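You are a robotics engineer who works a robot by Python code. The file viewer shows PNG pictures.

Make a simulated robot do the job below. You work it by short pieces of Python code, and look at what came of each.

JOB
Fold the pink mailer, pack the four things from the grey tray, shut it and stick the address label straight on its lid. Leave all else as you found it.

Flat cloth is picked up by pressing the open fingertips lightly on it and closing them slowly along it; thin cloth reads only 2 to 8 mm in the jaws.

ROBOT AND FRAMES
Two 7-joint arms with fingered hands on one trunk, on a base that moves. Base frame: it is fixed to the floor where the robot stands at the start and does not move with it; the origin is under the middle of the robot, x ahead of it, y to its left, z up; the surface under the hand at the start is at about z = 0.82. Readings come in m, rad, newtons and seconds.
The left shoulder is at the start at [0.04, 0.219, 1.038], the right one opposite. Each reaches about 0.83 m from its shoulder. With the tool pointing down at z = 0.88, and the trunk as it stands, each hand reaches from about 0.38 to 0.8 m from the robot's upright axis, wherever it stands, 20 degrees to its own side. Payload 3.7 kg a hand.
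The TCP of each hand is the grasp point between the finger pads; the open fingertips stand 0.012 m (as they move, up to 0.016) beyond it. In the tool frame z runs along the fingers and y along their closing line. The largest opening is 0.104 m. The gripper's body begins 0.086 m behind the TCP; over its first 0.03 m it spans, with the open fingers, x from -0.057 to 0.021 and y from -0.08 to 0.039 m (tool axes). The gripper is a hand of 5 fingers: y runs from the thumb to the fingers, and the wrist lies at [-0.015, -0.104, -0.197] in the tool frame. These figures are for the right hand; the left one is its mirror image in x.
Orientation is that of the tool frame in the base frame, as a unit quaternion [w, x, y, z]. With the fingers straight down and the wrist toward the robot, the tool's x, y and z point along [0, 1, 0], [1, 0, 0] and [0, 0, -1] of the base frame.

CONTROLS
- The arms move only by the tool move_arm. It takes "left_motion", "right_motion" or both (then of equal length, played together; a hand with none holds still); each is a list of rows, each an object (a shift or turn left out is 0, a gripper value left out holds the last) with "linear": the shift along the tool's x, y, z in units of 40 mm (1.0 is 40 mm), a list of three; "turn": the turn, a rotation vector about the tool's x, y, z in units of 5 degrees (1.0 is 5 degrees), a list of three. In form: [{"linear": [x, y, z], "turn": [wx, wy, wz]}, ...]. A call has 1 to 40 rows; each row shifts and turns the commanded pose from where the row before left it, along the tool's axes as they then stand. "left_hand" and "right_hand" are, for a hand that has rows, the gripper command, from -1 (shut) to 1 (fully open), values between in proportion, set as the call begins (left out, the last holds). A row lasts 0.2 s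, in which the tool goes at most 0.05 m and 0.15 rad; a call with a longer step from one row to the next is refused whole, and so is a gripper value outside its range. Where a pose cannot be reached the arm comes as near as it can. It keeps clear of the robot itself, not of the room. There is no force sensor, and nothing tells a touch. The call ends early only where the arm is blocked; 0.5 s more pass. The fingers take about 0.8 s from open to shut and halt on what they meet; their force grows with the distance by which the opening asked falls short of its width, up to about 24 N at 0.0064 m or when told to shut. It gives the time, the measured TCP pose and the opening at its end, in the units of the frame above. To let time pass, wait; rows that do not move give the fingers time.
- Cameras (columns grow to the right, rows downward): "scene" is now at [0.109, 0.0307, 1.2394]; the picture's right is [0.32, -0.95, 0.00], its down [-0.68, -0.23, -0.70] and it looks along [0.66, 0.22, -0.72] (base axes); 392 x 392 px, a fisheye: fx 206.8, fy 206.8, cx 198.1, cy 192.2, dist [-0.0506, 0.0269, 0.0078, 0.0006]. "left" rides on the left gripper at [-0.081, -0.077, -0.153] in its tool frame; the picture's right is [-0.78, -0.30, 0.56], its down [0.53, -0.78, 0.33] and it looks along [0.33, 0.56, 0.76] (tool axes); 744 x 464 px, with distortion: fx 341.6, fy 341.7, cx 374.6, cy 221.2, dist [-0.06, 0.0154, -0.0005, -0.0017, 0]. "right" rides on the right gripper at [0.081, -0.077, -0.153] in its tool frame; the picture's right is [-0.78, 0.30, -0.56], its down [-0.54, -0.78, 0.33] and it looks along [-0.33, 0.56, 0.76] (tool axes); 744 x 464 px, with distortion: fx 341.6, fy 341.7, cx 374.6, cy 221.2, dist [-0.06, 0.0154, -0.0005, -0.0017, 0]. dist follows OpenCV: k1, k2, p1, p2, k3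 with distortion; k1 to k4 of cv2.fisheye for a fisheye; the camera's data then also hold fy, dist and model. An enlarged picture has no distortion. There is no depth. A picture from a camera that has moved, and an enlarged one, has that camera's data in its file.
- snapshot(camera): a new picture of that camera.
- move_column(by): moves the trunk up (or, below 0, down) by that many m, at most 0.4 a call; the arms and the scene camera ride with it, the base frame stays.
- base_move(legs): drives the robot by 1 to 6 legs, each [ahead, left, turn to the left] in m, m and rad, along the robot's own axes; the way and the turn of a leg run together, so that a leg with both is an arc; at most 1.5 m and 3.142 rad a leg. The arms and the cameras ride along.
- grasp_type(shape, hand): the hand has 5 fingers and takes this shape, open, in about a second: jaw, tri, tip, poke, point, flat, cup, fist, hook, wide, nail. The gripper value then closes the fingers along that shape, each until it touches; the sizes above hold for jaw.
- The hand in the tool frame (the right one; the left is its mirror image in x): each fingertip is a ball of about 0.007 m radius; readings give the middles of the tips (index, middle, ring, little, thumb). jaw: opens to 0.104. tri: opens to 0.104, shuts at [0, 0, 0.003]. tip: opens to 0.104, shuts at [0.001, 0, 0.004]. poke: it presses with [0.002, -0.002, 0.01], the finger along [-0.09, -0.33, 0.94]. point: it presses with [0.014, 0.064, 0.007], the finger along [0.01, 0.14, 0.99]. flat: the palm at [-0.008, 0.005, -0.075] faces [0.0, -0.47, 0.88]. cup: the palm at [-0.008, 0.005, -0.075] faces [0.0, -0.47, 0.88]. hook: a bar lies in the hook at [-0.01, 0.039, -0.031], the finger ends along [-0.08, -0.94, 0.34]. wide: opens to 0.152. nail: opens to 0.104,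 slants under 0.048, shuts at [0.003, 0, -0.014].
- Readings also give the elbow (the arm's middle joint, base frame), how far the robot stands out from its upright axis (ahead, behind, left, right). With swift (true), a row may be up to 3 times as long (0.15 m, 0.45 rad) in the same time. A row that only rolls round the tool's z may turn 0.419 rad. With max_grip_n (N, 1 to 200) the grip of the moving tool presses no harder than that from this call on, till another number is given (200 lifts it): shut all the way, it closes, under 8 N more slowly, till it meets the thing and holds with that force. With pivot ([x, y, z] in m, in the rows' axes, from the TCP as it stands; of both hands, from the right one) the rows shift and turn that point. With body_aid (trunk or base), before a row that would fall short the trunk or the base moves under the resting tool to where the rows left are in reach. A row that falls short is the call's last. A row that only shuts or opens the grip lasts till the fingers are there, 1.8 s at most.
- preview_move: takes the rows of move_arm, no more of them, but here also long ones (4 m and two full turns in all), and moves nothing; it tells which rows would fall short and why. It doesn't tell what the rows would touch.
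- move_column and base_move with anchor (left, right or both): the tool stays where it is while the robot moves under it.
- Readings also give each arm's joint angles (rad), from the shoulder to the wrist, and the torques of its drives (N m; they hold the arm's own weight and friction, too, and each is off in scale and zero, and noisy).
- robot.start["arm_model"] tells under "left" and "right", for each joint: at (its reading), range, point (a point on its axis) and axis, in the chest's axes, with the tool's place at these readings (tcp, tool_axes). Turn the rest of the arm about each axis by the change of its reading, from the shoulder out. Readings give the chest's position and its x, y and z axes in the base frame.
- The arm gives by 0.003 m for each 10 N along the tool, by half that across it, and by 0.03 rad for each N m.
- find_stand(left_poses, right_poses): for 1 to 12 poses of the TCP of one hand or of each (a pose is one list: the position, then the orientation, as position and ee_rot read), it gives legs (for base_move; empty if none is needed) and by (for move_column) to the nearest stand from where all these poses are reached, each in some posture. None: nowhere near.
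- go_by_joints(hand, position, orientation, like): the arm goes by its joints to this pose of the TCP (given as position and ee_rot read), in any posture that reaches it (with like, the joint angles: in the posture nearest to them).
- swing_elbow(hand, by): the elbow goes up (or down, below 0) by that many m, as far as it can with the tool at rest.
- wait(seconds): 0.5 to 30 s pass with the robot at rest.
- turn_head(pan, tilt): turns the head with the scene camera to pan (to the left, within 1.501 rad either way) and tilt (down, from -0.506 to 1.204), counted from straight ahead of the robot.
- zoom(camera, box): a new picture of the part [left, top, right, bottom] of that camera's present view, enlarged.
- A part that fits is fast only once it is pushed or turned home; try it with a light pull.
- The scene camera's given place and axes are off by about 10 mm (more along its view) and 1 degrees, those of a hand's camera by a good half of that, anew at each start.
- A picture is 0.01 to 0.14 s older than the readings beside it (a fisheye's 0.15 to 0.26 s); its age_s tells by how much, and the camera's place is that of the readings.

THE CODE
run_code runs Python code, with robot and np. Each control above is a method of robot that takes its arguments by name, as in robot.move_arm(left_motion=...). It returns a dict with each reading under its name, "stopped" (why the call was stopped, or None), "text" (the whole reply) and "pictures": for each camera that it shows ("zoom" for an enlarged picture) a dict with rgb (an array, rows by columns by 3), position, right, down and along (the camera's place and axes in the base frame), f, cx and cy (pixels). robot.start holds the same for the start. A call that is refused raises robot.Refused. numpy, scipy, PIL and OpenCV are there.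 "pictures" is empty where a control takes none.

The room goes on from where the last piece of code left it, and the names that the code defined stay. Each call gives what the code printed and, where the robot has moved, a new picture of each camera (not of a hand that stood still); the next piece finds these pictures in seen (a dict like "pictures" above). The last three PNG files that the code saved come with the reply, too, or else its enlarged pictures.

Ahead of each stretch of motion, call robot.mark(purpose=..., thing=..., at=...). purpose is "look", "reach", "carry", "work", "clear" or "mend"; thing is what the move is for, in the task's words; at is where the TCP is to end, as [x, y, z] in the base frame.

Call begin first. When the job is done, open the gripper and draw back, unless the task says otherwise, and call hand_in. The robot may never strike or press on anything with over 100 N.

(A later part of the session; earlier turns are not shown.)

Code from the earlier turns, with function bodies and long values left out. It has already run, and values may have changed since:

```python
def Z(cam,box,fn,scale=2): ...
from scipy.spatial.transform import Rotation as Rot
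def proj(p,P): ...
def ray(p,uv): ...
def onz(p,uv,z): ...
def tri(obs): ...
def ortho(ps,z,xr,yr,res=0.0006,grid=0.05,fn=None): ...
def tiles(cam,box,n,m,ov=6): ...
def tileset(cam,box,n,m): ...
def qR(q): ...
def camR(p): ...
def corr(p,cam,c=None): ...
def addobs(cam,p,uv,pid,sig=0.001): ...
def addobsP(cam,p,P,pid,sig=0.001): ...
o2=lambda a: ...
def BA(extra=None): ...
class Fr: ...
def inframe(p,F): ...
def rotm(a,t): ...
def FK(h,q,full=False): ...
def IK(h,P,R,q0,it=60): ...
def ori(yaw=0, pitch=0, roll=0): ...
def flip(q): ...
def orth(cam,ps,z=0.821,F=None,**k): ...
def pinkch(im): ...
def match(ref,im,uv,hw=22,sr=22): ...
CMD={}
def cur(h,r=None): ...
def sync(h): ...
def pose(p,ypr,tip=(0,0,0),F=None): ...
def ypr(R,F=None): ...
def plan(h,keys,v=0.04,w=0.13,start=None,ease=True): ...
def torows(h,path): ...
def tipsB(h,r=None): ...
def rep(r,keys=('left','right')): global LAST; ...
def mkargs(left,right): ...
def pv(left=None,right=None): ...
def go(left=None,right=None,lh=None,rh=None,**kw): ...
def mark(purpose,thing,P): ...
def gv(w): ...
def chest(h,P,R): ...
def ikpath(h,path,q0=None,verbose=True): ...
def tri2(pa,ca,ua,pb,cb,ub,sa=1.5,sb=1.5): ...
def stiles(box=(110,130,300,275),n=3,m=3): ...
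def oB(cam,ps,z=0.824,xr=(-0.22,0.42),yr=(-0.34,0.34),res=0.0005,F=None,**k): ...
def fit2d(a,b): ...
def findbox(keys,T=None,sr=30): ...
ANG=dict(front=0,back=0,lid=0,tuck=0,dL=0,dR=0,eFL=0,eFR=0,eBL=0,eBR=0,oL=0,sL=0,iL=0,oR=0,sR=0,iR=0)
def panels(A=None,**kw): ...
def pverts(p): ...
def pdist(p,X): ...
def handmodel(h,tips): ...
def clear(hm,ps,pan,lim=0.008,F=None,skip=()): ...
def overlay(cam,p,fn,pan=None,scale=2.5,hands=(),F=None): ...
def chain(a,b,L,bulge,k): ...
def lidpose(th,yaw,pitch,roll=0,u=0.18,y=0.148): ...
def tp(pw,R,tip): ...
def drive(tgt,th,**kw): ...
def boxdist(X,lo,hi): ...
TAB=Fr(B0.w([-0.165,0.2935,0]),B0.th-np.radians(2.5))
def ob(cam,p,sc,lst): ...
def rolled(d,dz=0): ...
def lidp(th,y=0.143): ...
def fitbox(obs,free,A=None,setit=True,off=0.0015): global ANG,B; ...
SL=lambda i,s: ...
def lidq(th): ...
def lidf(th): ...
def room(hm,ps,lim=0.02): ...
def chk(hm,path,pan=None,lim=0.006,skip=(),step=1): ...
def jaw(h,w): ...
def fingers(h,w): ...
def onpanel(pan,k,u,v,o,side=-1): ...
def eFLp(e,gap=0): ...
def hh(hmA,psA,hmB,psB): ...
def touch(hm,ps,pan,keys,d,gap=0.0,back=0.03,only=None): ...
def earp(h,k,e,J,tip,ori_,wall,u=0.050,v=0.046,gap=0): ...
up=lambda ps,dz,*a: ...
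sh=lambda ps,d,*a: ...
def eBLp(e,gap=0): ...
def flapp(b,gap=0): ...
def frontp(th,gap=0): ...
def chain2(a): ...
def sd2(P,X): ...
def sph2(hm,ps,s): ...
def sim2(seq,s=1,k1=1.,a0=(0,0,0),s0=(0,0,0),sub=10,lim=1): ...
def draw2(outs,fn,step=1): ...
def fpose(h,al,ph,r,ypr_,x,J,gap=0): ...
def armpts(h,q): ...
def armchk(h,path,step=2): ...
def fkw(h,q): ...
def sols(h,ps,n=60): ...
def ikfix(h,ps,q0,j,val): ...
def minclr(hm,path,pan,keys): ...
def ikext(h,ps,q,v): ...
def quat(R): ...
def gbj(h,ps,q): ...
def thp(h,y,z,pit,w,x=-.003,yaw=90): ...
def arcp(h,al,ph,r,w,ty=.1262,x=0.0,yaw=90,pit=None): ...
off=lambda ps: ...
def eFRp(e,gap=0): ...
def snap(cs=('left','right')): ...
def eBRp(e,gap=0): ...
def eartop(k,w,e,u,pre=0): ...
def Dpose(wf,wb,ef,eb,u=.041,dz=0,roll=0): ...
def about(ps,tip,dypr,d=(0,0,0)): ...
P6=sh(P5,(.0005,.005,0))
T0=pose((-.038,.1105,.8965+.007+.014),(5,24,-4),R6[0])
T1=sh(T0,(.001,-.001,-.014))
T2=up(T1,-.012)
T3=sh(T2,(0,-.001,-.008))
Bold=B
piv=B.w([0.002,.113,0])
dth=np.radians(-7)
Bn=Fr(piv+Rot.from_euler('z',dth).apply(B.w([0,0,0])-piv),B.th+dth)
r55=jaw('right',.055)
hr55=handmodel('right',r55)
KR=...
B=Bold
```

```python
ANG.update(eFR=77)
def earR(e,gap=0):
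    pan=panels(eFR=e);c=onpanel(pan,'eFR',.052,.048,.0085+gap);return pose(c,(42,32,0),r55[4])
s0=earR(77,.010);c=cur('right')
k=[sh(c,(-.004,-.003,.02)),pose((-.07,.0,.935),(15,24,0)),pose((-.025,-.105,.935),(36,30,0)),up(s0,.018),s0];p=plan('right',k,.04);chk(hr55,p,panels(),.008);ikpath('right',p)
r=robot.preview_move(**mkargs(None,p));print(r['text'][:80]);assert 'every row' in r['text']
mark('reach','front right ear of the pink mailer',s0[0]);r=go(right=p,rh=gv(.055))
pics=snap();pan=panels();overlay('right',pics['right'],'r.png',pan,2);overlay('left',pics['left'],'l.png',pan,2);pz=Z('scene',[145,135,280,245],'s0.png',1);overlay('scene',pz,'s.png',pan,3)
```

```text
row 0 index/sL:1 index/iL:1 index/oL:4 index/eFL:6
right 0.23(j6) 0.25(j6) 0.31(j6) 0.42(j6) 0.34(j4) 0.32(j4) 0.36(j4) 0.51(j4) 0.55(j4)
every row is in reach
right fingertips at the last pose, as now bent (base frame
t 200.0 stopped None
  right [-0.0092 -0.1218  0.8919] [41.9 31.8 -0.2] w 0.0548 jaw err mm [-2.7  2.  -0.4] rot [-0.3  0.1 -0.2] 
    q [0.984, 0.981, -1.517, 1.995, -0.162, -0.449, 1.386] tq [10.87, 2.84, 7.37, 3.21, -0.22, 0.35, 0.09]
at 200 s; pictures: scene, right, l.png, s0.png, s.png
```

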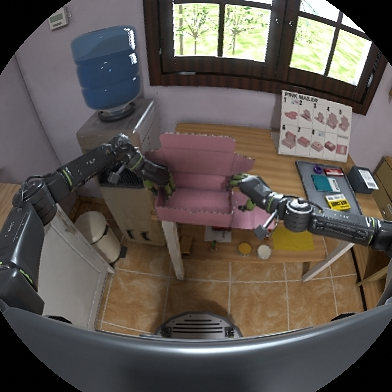

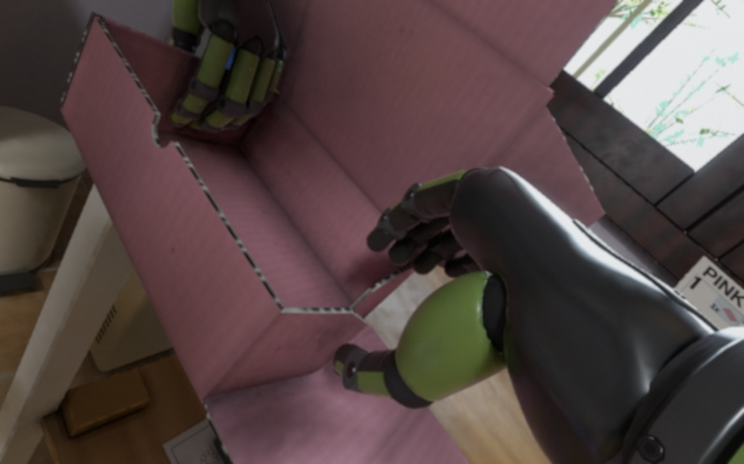

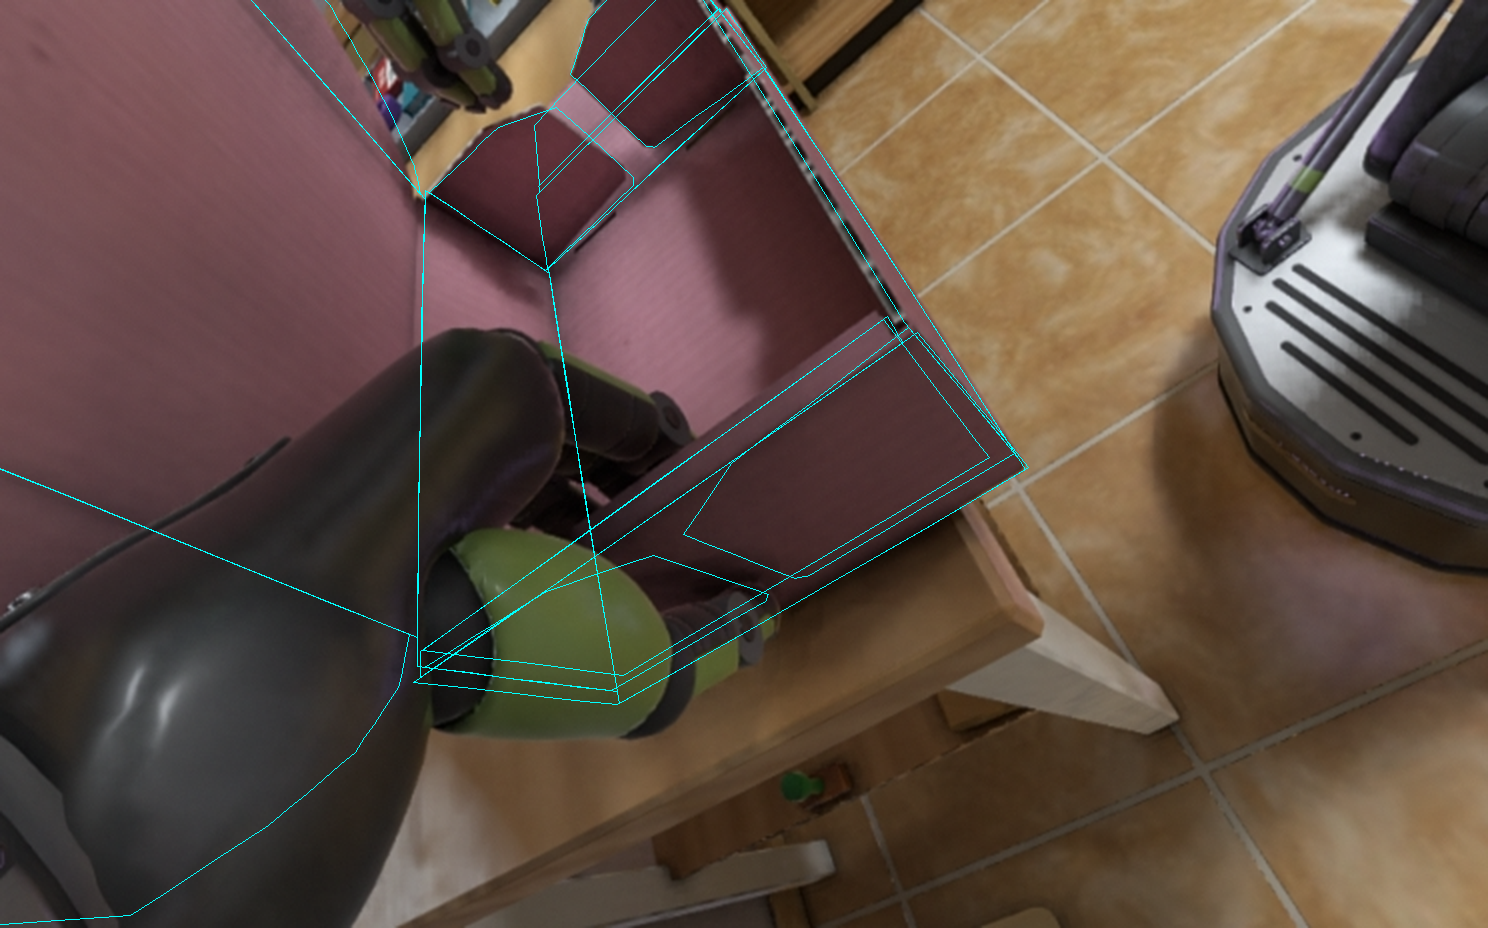

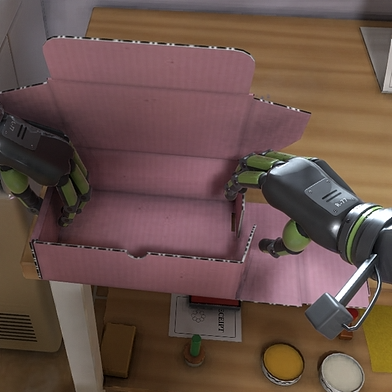

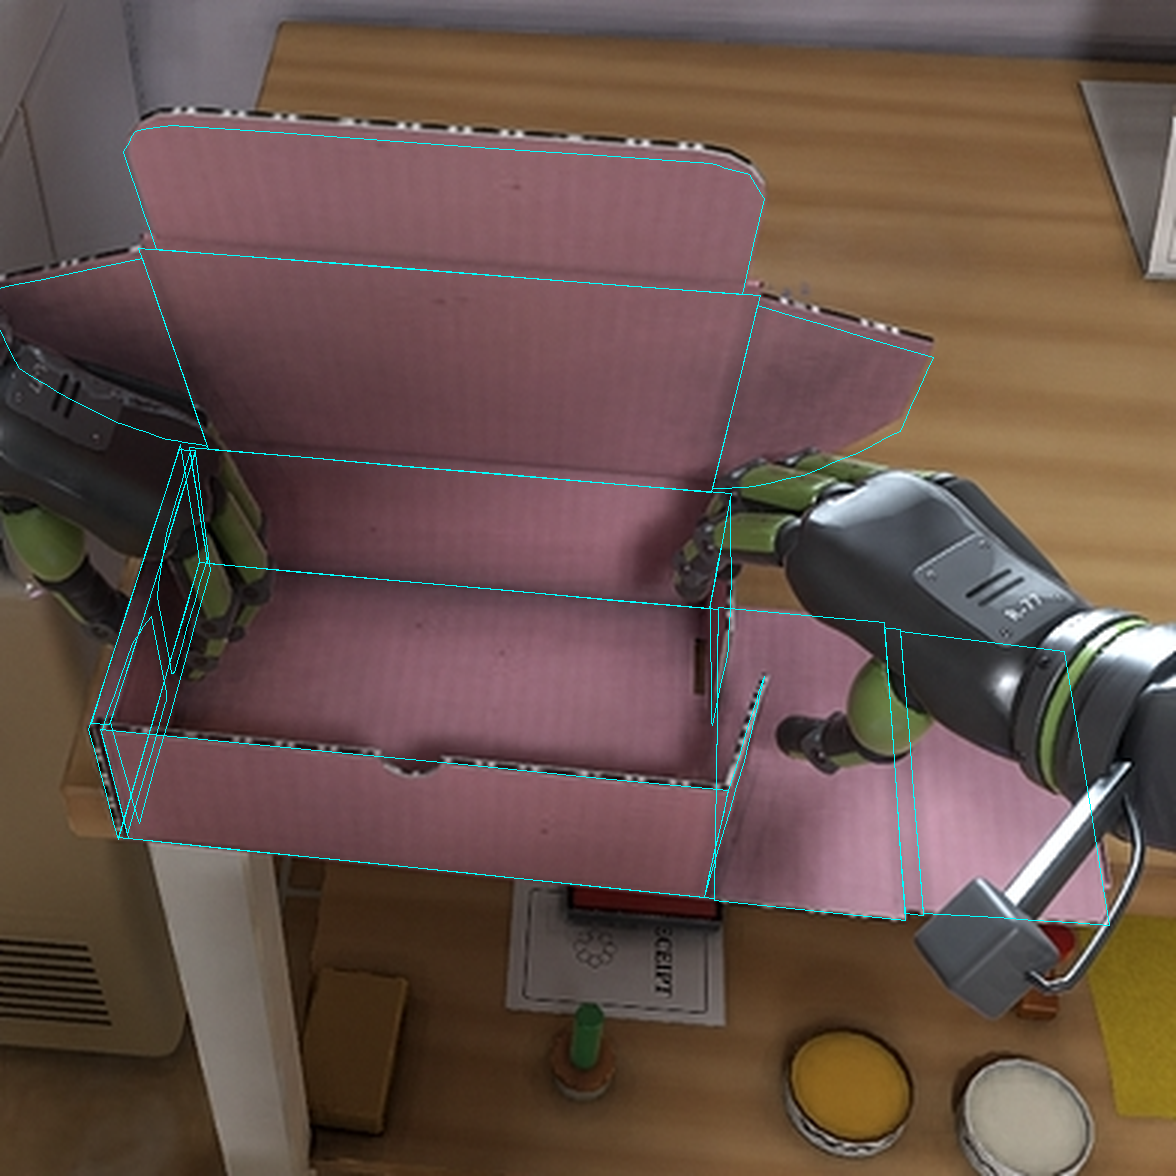

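```python
Z('right',[140,90,270,170],'a.png',2)
r=go(left=[CMD['left']],max_grip_n=12)
def earR(e,gap=0):
    pan=panels(eFR=e);c=onpanel(pan,'eFR',.050,.050,.0085);o=(np.interp(e,[77,130,170],[42,62,78]),30,0)
    return touch(hr55,pose(c,o,r55[4]),pan,['eFR'],pan['eFR'][3],gap,.01,('thumb',))
ks=[earR(e) for e in(80,105,130,152,170)];p=plan('right',ks,.02);p+=[p[-1]]*4;chk(hr55,p,panels(lid=15),.005,skip=('eFR',));print(len(p))
r=robot.preview_move(**mkargs(None,p));assert 'every row' in r['text']
mark('work','front right ear of the pink mailer',p[-1][0]);r=go(right=p)
pics=snap();overlay('right',pics['right'],'r.png',panels(eFR=170),2)
```

```text
t 200.7 stopped None
  left [0.0013 0.1197 0.8482] [-89.4   1.9   0.3] w 0.0104 jaw err mm [-2.1  0.7  0.2] rot [ 0.1 -0.3  0.1] 
    q [1.22, 0.529, -1.419, 1.051, -1.15, 1.169, 1.785] tq [15.9, 1.67, 6.01, 1.4, 0.69, -0.21, -0.14]
  row 6 thumbM/front:5
  row 7 thumbM/front:5
  row 8 thumbM/front:5
  row 9 thumbM/front:5
  row 10 thumbM/front:5
11
t 203.2 stopped None
  right [-0.0461 -0.0377  0.8938] [78.4 29.9 -0.4] w 0.0548 jaw err mm [-0.3  0.1  0.5] rot [-0.1 -0.3  0.3] 
    q [1.414, 0.752, -1.955, 1.728, 0.08, 0.187, 1.19] tq [13.38, 0.25, 7.58, 2.07, 0.4, 0.72, 0.16]
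at 203 s; pictures: scene, right, a.png, r.png
```

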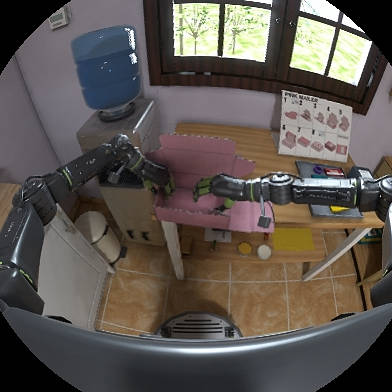

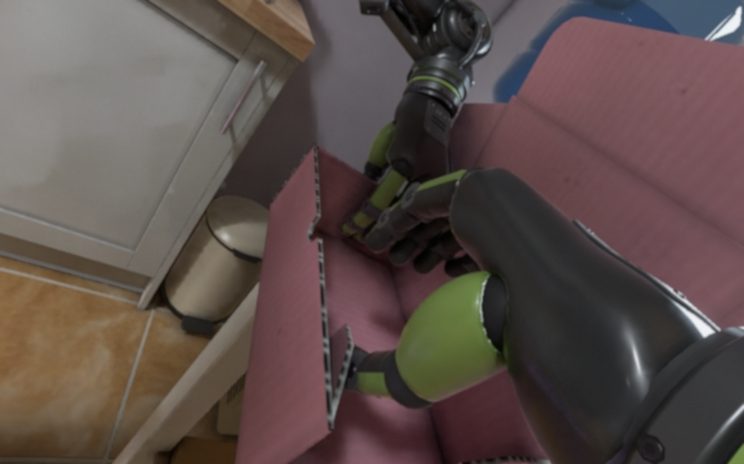

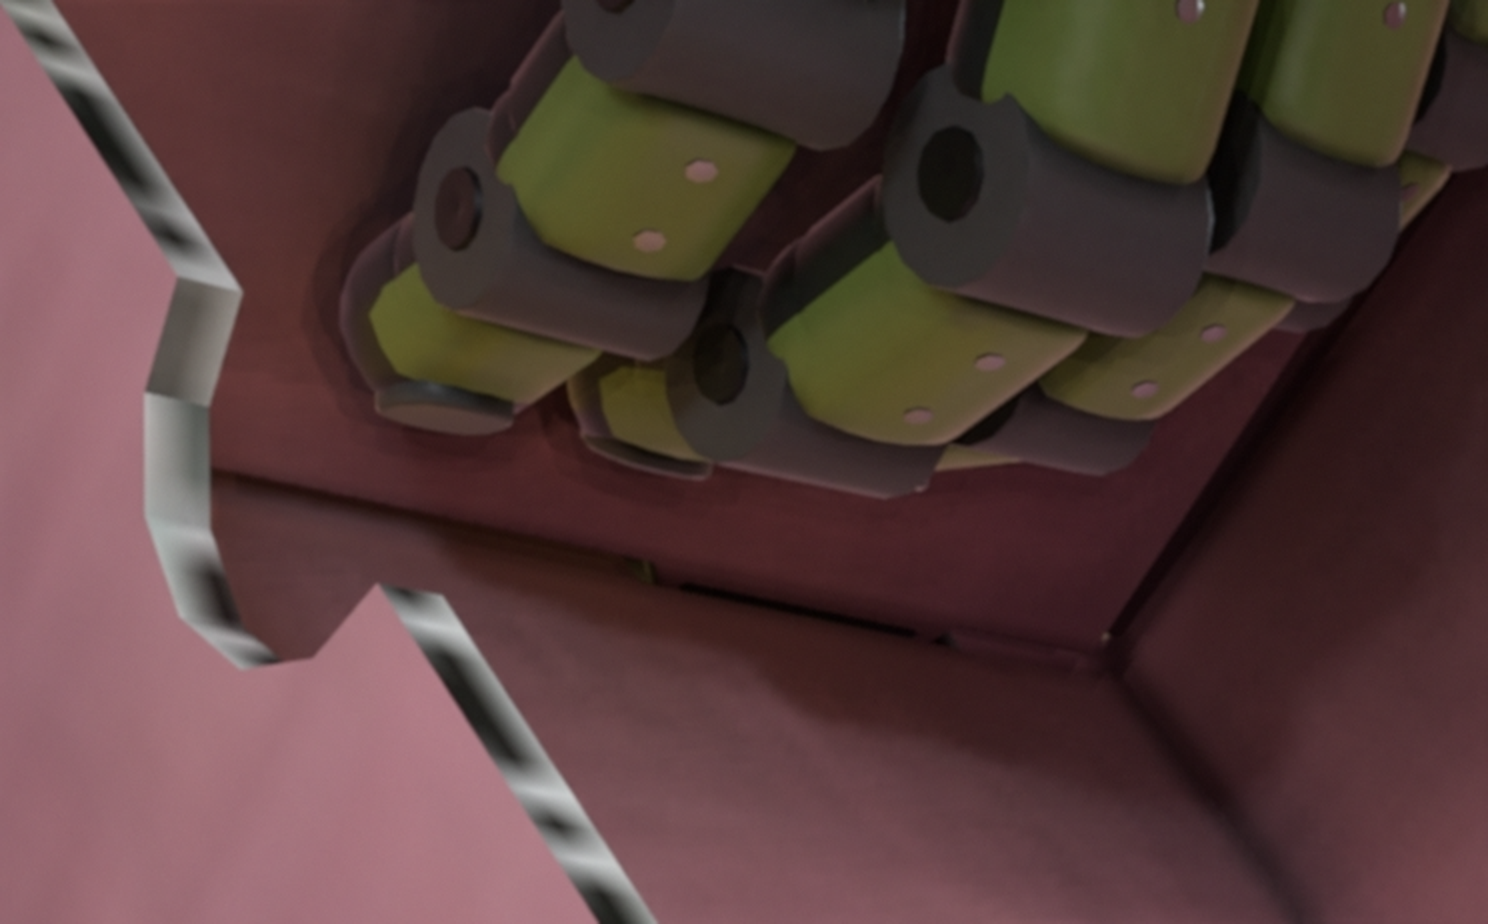

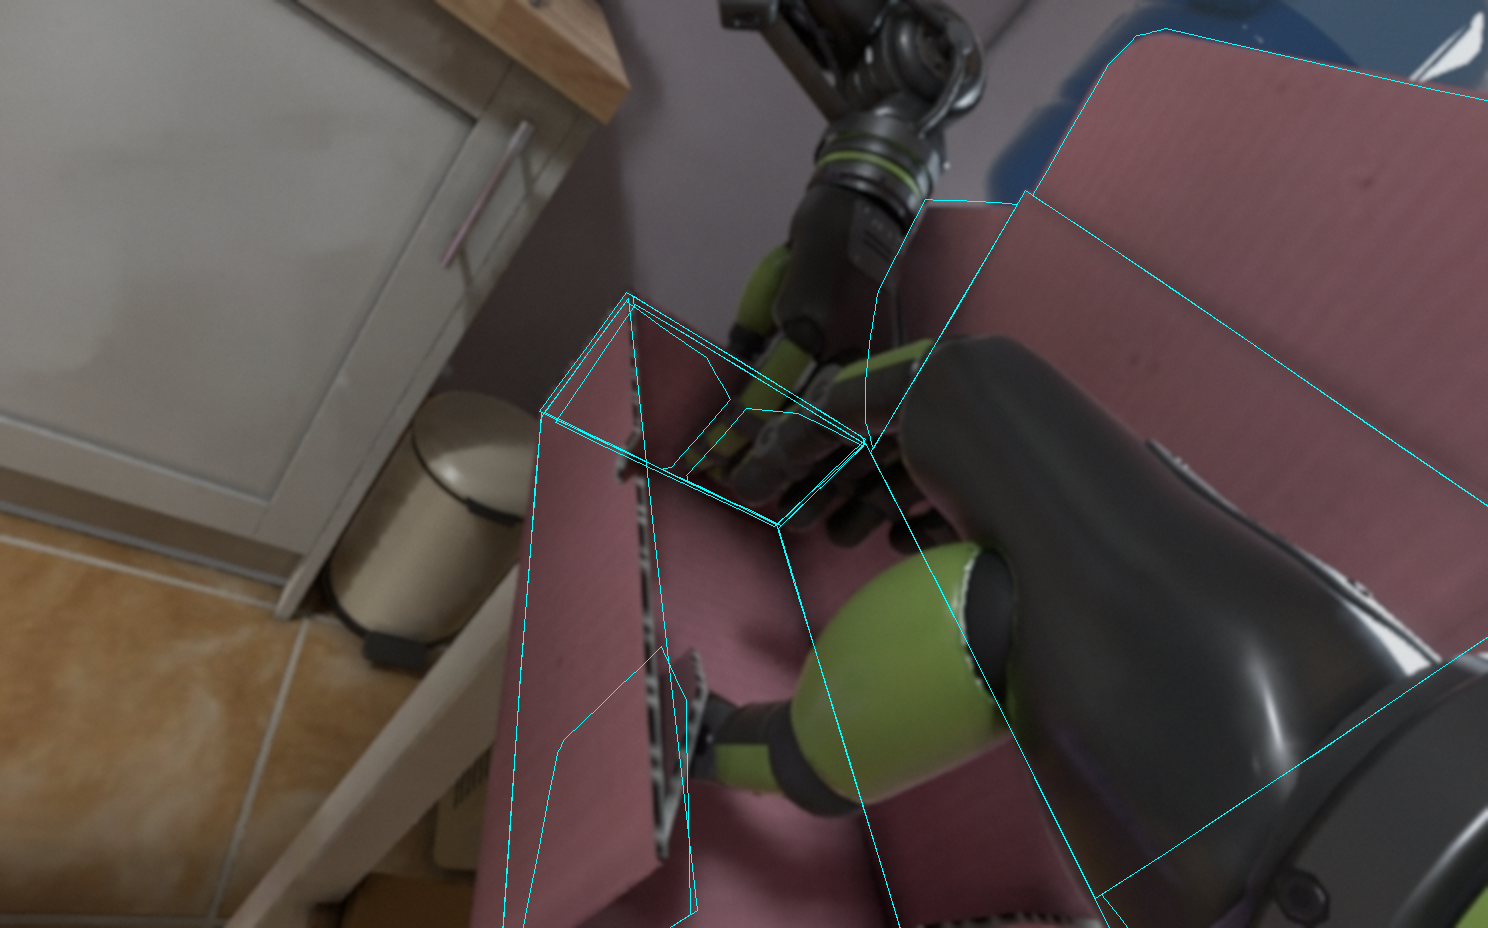

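```python
Bold=B;ks=[up(earR(140),.010),up(earR(112),.034)]
def rotps(ps,piv,a): R=Rot.from_euler('z',a).as_matrix();return (piv+R@(ps[0]-piv),R@ps[1])
piv=B.w([0.002,.113,0]);dth=np.radians(-7);Bn=Fr(piv+Rot.from_euler('z',dth).apply(B.w([0,0,0])-piv),B.th+dth)
ks+=[pose((-.06,-.175,.925),(82,42,0),F=Bn),pose((-.135,-.235,.86),(85,52,0),F=Bn),pose((-.14,-.24,.78),(86,57,0),F=Bn),pose((-.125,-.24,.748),(86,58,0),F=Bn)]
p=plan('right',ks,.04);n=len(p);L1=rotps(CMD['left'],piv,dth)
pl=[CMD['left']]*3+[rotps(CMD['left'],piv,dth*t) for t in(.12,.37,.63,.88,1)];pl+=[L1]*(n-len(pl));print(n)
B=Bn;ANG.update(eFR=84);chk(hr55,p[4:],panels(),.012);B=Bold
ikpath('right',p);r=robot.preview_move(**mkargs(pl,p+[]));print(r['text'][:80]);assert 'every row' in r['text']
mark('reach','right side wall of the pink mailer',ks[-1][0]);r=go(left=pl,right=p);B=Bn
pics=snap();pan=panels();overlay('right',pics['right'],'r.png',pan,2);pz=Z('scene',[145,135,280,245],'s0.png',1);overlay('scene',pz,'s.png',pan,3)
```

```text
13
  row 0 littleM/dR:4 littleP/dR:5 little/dR:5 palm/dR:5 little/lid:7 ringP/dR:11 ringM/dR:11
right 0.65(j3) 0.70(j3) 0.65(j4) 0.62(j4) 0.61(j4) 0.59(j4) 0.59(j4) 0.59(j4) 0.65(j4) 0.78(j4) 0.97(j4) 0.85(j6) 0.78(j6)
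every row is in reach
left fingertips at the last pose, as now bent (base frame)
t 206.9 stopped None
  left [0.003  0.1208 0.8483] [-96.2   1.9   0.2] w 0.0082 jaw err mm [-1.2  2.   0.3] rot [ 0.1 -0.2  0.3] 
    q [1.23, 0.469, -1.414, 0.939, -1.127, 1.278, 1.642] tq [16.15, 2.13, 5.44, 1.43, 0.62, 0.03, -0.21]
  right [-0.1655 -0.2203  0.7476] [79.1 57.9 -0.2] w 0.0548 jaw err mm [ 1.6  1.6 -0.4] rot [-0.1 -0.1 -0. ] 
    q [0.442, 0.929, -1.443, 1.185, 0.246, 1.244, 0.454] tq [7.38, 8.15, 4.76, 2.72, 0.68, 1.21, 0.13]
at 207 s; pictures: scene, right, left, r.png, s0.png, s.png
```

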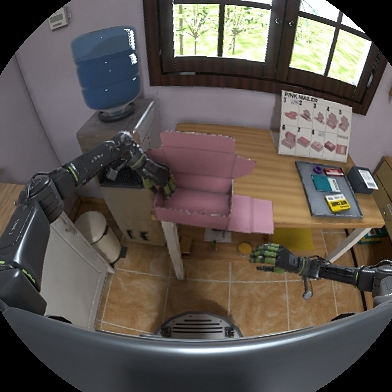

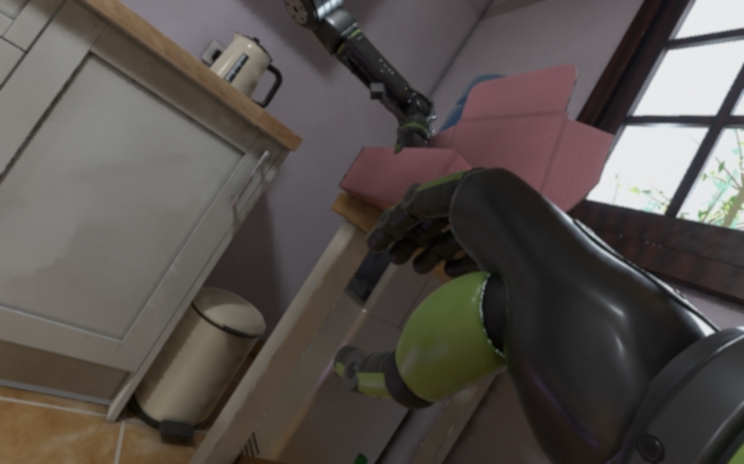

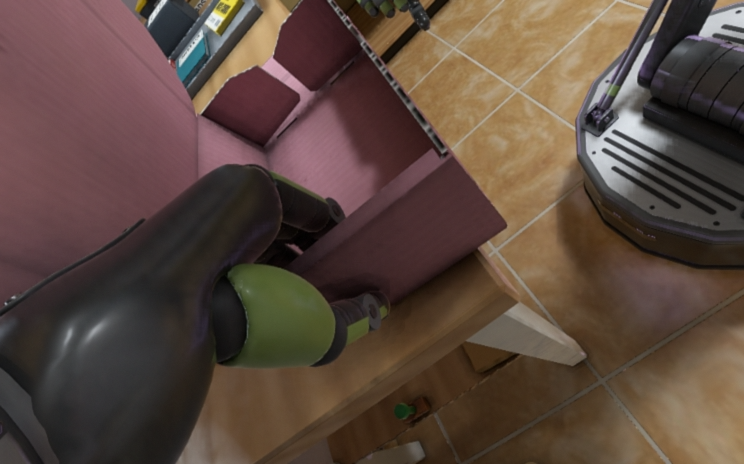

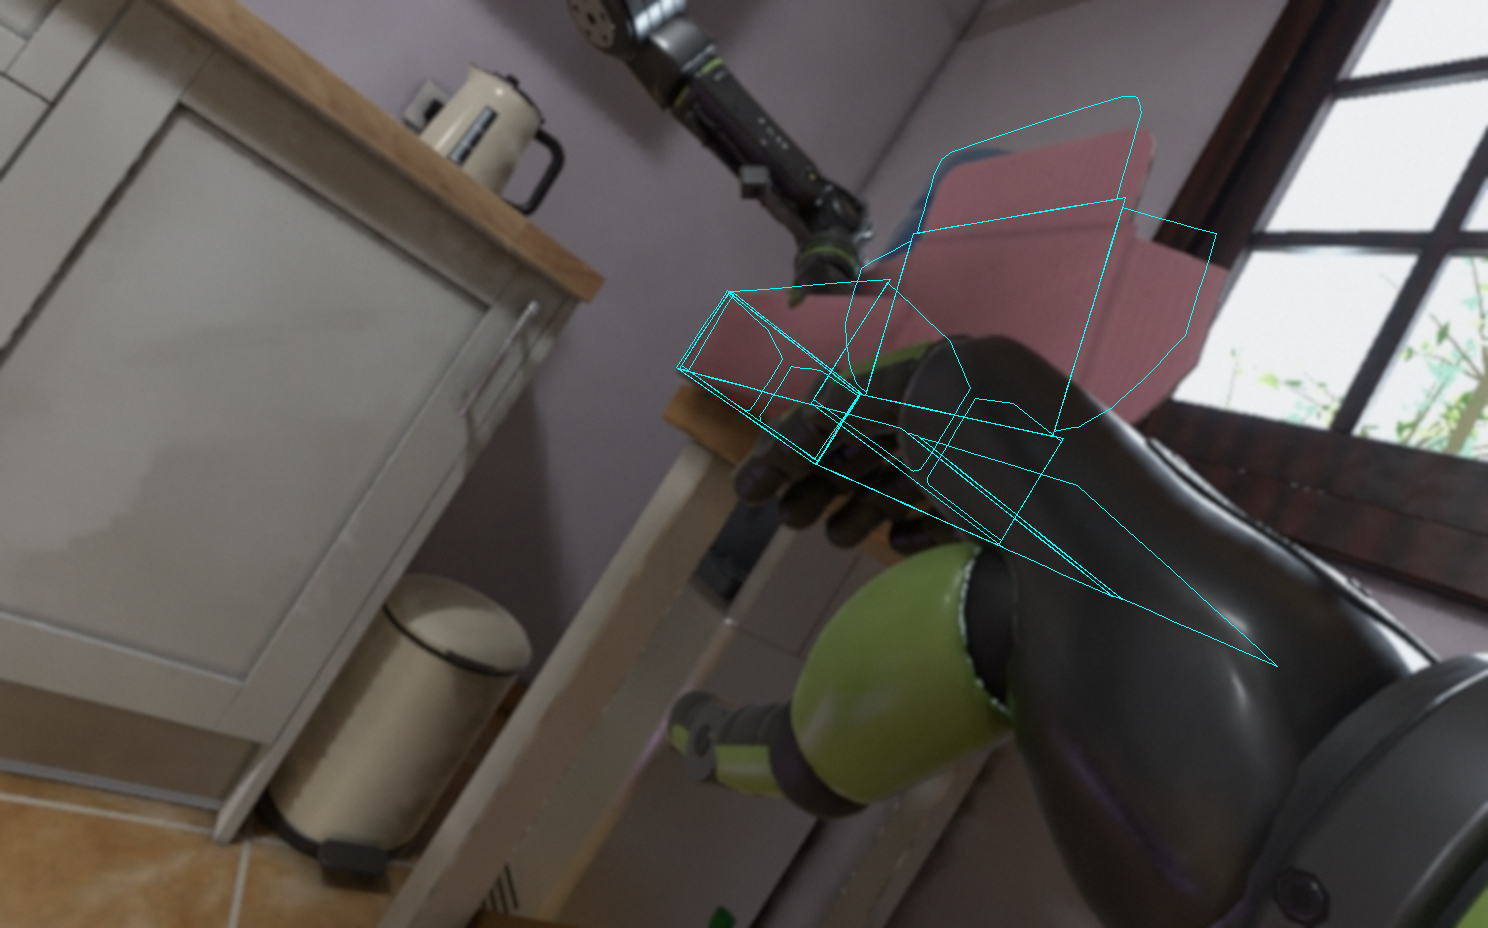

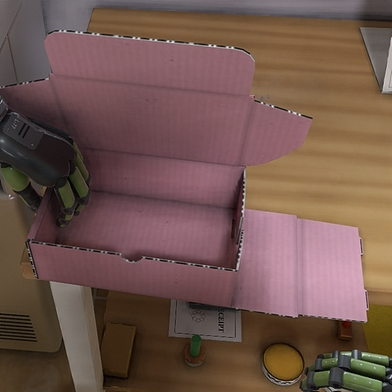

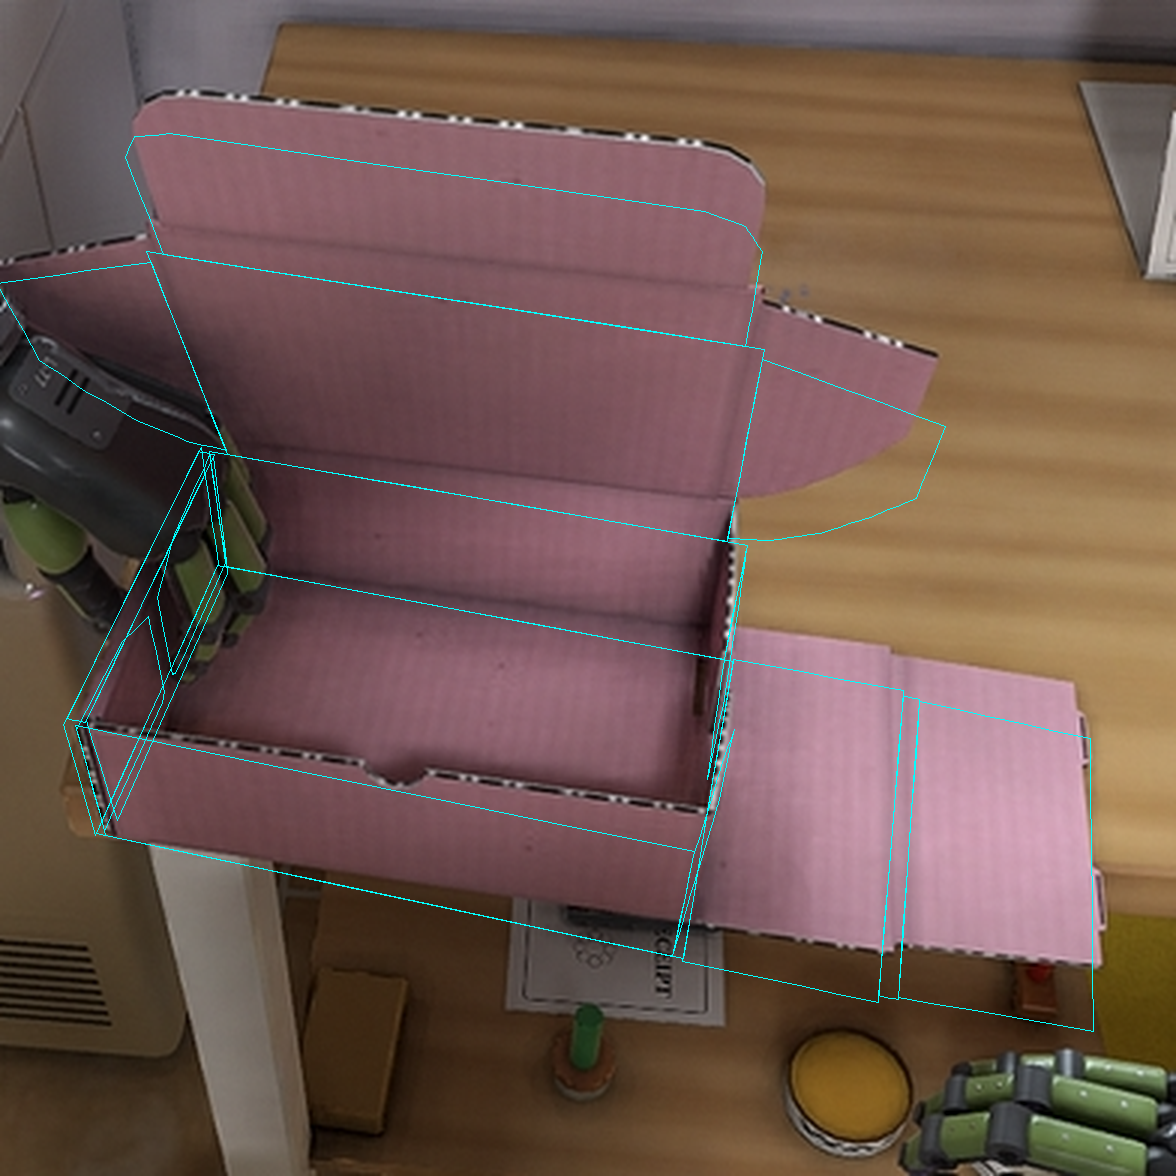

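```python
ANG.update(eFR=88,eBR=89)
obs=ob('scene',pz,3,[((1075,683),'iR',(.070,.068)),((1102,963),'iR',(.070,-.068)),((890,647),'oR',(.0725,.075)),((889,951),'oR',(.0725,-.075)),((711,812),'front',(.072,-.113,0)),((97,724),'front',(.072,.113,0)),((734,503),'back',(.072,-.113,0)),((938,355),'dR',(.063,.115,0)),((763,287),'lid',(.143,-.105,0)),((113,836),'oL',(0,-.075,0))])
fitbox(obs,['x','y','th','front','back','lid'])
print('table x of',[np.round(TAB.l(B.w(p))[:2],3) for p in([0,0,0],[-.07,-.19,0],[-.068,-.266,0],[0,-.11,0])],np.degrees(B.th-TAB.th))
for uv in [(760,848),(1140,866),(300,822)]: print(TAB.l(onz(corr(pz,'scene'),np.array(uv)/3-.5,.8205)))
```

```text
{'x': 9.1, 'y': 1.0, 'th': 4.1, 'front': 90.9, 'back': 85.2, 'lid': 19.6} res [0.2 0.5 0.7 1.8 0.8 2.7 1.2 0.8 0.5 2.3]
table x of [array([ 0.047, -0.143]), array([-0.04 , -0.326]), array([-0.045, -0.401]), array([ 0.037, -0.252])] -5.161046185909186
[-0.0013 -0.2771  0.8205]
[ 0.0021 -0.4257  0.8205]
[-0.0037 -0.0941  0.8205]
at 207 s; pictures: none, as the robot has not moved
```

```python
L2=rotps(L1,piv,np.radians(-3.6));mark('carry','pink mailer',L2[0]);r=go(left=plan('left',[L2],.01,.025,ease=False))
pz=Z('scene',[145,135,280,245],'s0.png',3)
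B=Fr(piv+Rot.from_euler('z',-3.2,degrees=True).apply(B.w([0,0,0])-piv),B.th-np.radians(3.2));overlay('scene',pz,'s.png',panels(),3)
```

```text
t 207.9 stopped None
  left [0.0023 0.1197 0.8477] [-96.8   2.1   0.3] w 0.0081 jaw err mm [-0.8  1.7 -0.3] rot [-0.1 -0.3  0.3] 
    q [1.237, 0.436, -1.412, 0.874, -1.119, 1.33, 1.567] tq [16.22, 1.31, 4.85, 2.0, 0.64, 0.04, -0.14]
at 208 s; pictures: scene, left, s0.png, s.png
```

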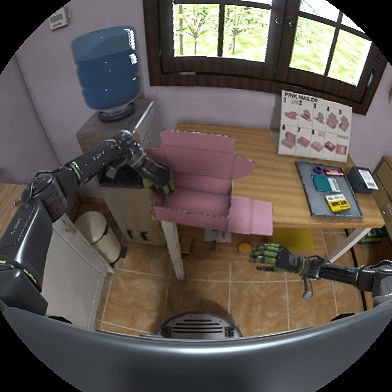

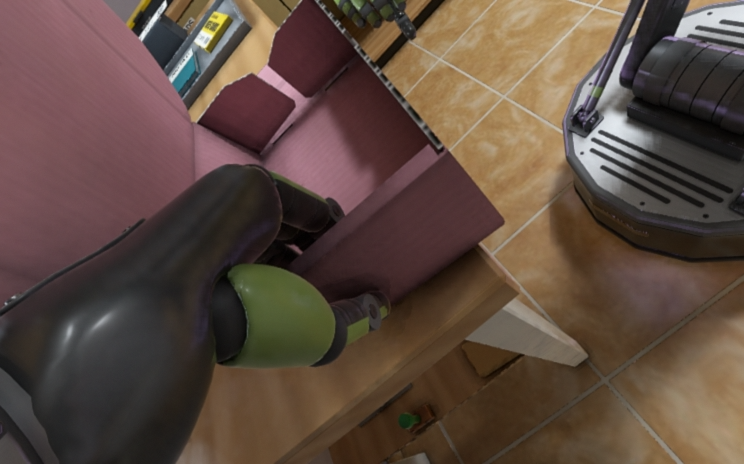

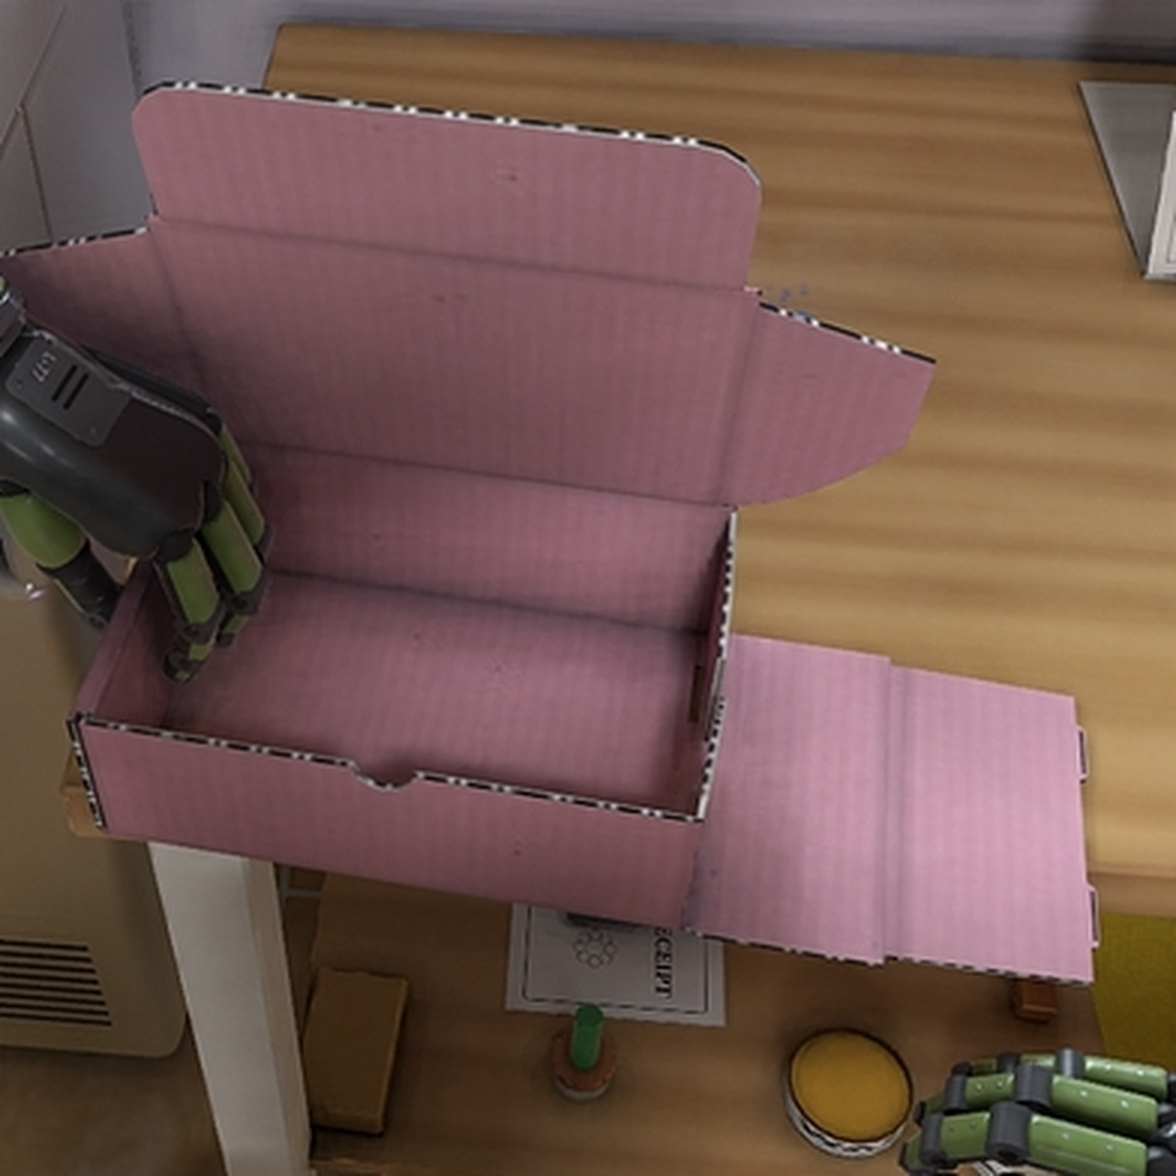

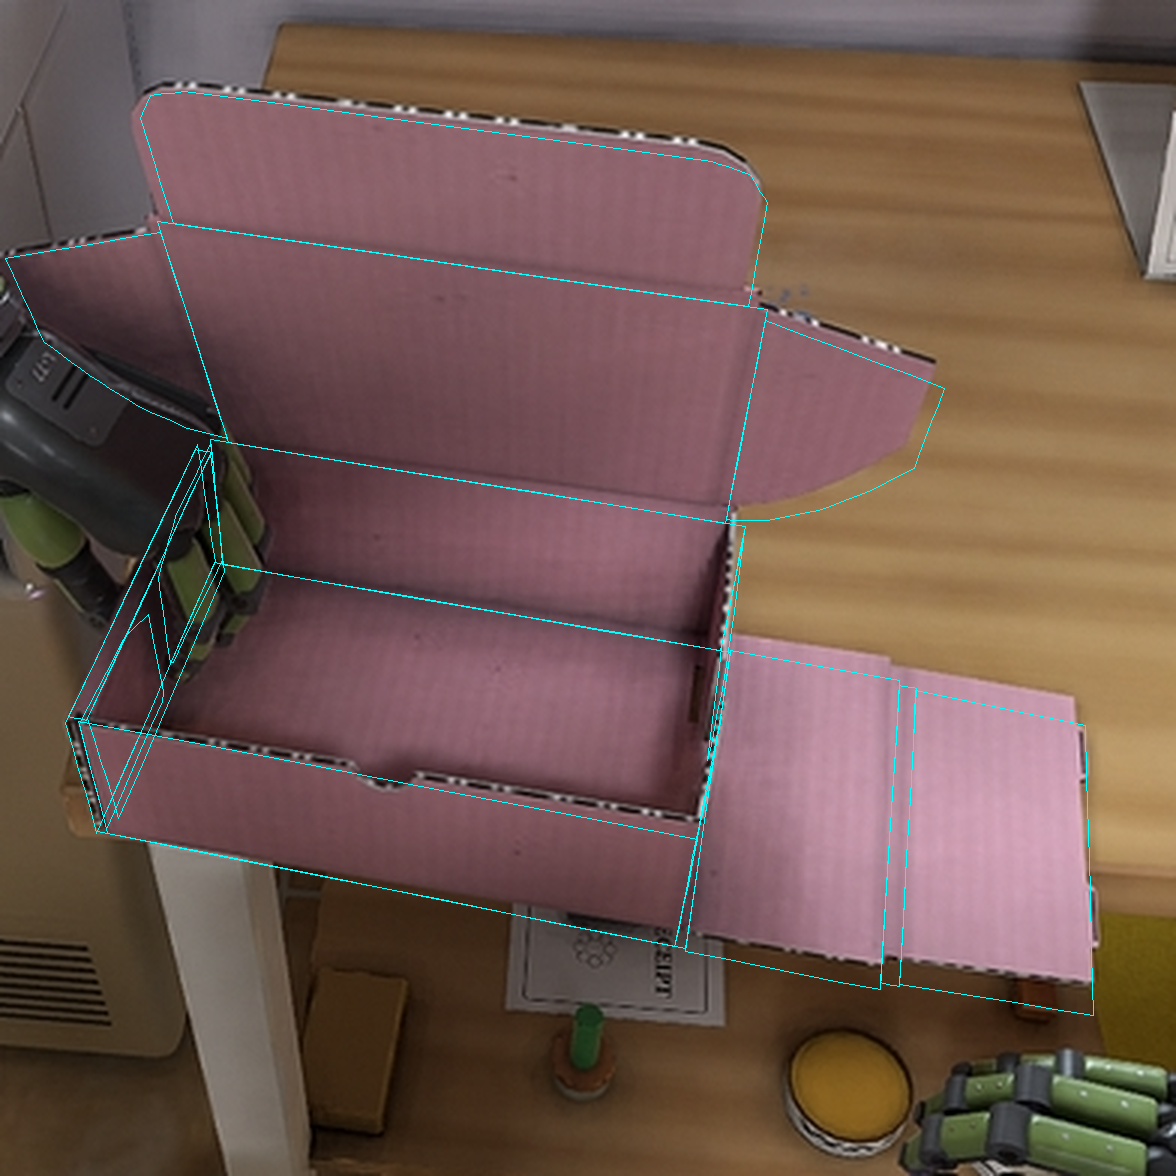

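```python
obs=ob('scene',pz,3,[((1075,697),'iR',(.070,.068)),((1092,982),'iR',(.070,-.068)),((889,658),'oR',(.0725,.075)),((881,965),'oR',(.0725,-.075)),((701,819),'front',(.072,-.113,0)),((84,718),'front',(.072,.113,0)),((734,511),'back',(.072,-.113,0)),((936,361),'dR',(.063,.115,0)),((759,290),'lid',(.143,-.105,0)),((101,829),'oL',(0,-.075,0))])
fitbox(obs,['x','y','th','front','back','lid']);print([np.round(TAB.l(B.w(p))[:2],3) for p in([0,0,0],[-.068,-.266,0],[0,-.11,0])],np.degrees(B.th-TAB.th))
L6=jaw('left',.05);hmL6=handmodel('left',L6);c=cur('left')
HL=pose((.012,-.002,.824+.007),(-101,0.5,-1),L6[0]);print(B.l(HL[0]),B.l(HL[0]+HL[1]@L6[4]),clear(hmL6,HL,panels(lid=2),.012))
k=[sh(c,(0,-.005,.02)),sh(c,(0,-.008,.058)),pose((.010,.075,.918),(-99,0,0)),up(HL,.06),up(HL,.008),up(HL,-.010,.006)]
p=plan('left',k,.035);chk(hmL6,p,panels(lid=2),.005);ikpath('left',p);r=robot.preview_move(**mkargs(p,None));print(r['text'][:80])
```

```text
{'x': 5.0, 'y': 2.2, 'th': 1.7, 'front': 91.2, 'back': 85.4, 'lid': 18.5} res [0.2 0.4 0.9 1.  0.3 1.3 0.8 1.  0.7 1.1]
[array([ 0.046, -0.14 ]), array([-0.053, -0.397]), array([ 0.033, -0.25 ])] -6.645901128194846
[0.0241 0.0283 0.8351] [0.0303 0.0607 0.8313] wrist/dL:-31 wrist/lid:-22 wrist/tuck:-15 palm/lid:-5 middle/floor:-1 index/floor:-0 thumb/floor:0
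  row 3 wrist/tuck:2 wrist/lid:5
  row 4 wrist/tuck:-17 wrist/lid:-12 wrist/dL:-9 palm/lid:-2
  row 5 wrist/dL:-24 wrist/lid:-21 wrist/tuck:-18 palm/lid:-4 littleP/lid:4
  row 6 wrist/dL:-30 wrist/lid:-22 wrist/tuck:-16 palm/lid:-5 middle/floor:1 index/floor:2 thumb/floor:3 middle/table:5
  row 7 wrist/dL:-32 wrist/lid:-22 wrist/tuck:-14 middle/floor:-6 index/floor:-5 palm/lid:-5 thumb/floor:-5 middle/table:-3
  row 8 wrist/dL:-32 wrist/lid:-22 wrist/tuck:-12 thumb/floor:-8 index/floor:-8 middle/floor:-7 ring/floor:-7 middle/table:-7
  row 9 wrist/dL:-32 wrist/lid:-22 wrist/tuck:-12 thumb/floor:-7 ring/floor:-7 index/floor:-7 middle/floor:-6 middle/table:-7
left 0.67(j6) 0.65(j6) 0.63(j6) 0.63(j6) 0.59(j2) 0.54(j2) 0.52(j2) 0.49(j4) 0.47(j4) 0.47(j4)
every row is in reach
left fingertips at the last pose, as now bent (base frame)
at 208 s; pictures: scene
```

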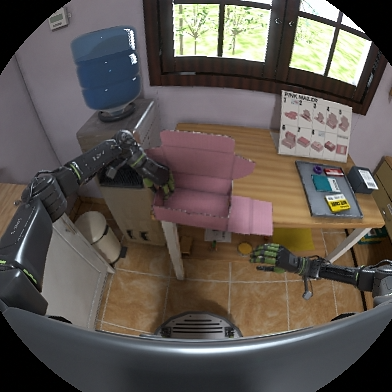

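```python
HL=pose((.002,-.002,.824+.007),(-98,0.5,-1),L6[0]);print(clear(hmL6,HL,panels(lid=2),.012))
k=[sh(c,(0,-.005,.02)),sh(c,(0,-.008,.058)),pose((.005,.075,.918),(-97,0,0)),up(HL,.06),up(HL,.008),up(HL,-.010,.006)]
p=plan('left',k,.035);mark('reach','floor of the pink mailer',HL[0])
r=go(left=[CMD['left']],lh=gv(.05));pz=Z('scene',[145,165,195,225],'a.png',2)
```

```text
wrist/dL:-15 wrist/lid:-6 wrist/tuck:-1 middle/floor:-1 index/floor:-0 thumb/floor:0 ring/floor:3
t 209.1 stopped None
  left [0.0003 0.1176 0.8475] [-95.3   1.9   0.2] w 0.049 jaw err mm [-1.   1.7 -0.5] rot [ 0.1 -0.2  0.3] 
    q [1.237, 0.435, -1.412, 0.874, -1.121, 1.332, 1.567] tq [16.43, 1.59, 5.31, 1.55, 0.75, -0.08, -0.14]
at 209 s; pictures: scene, left, a.png
```

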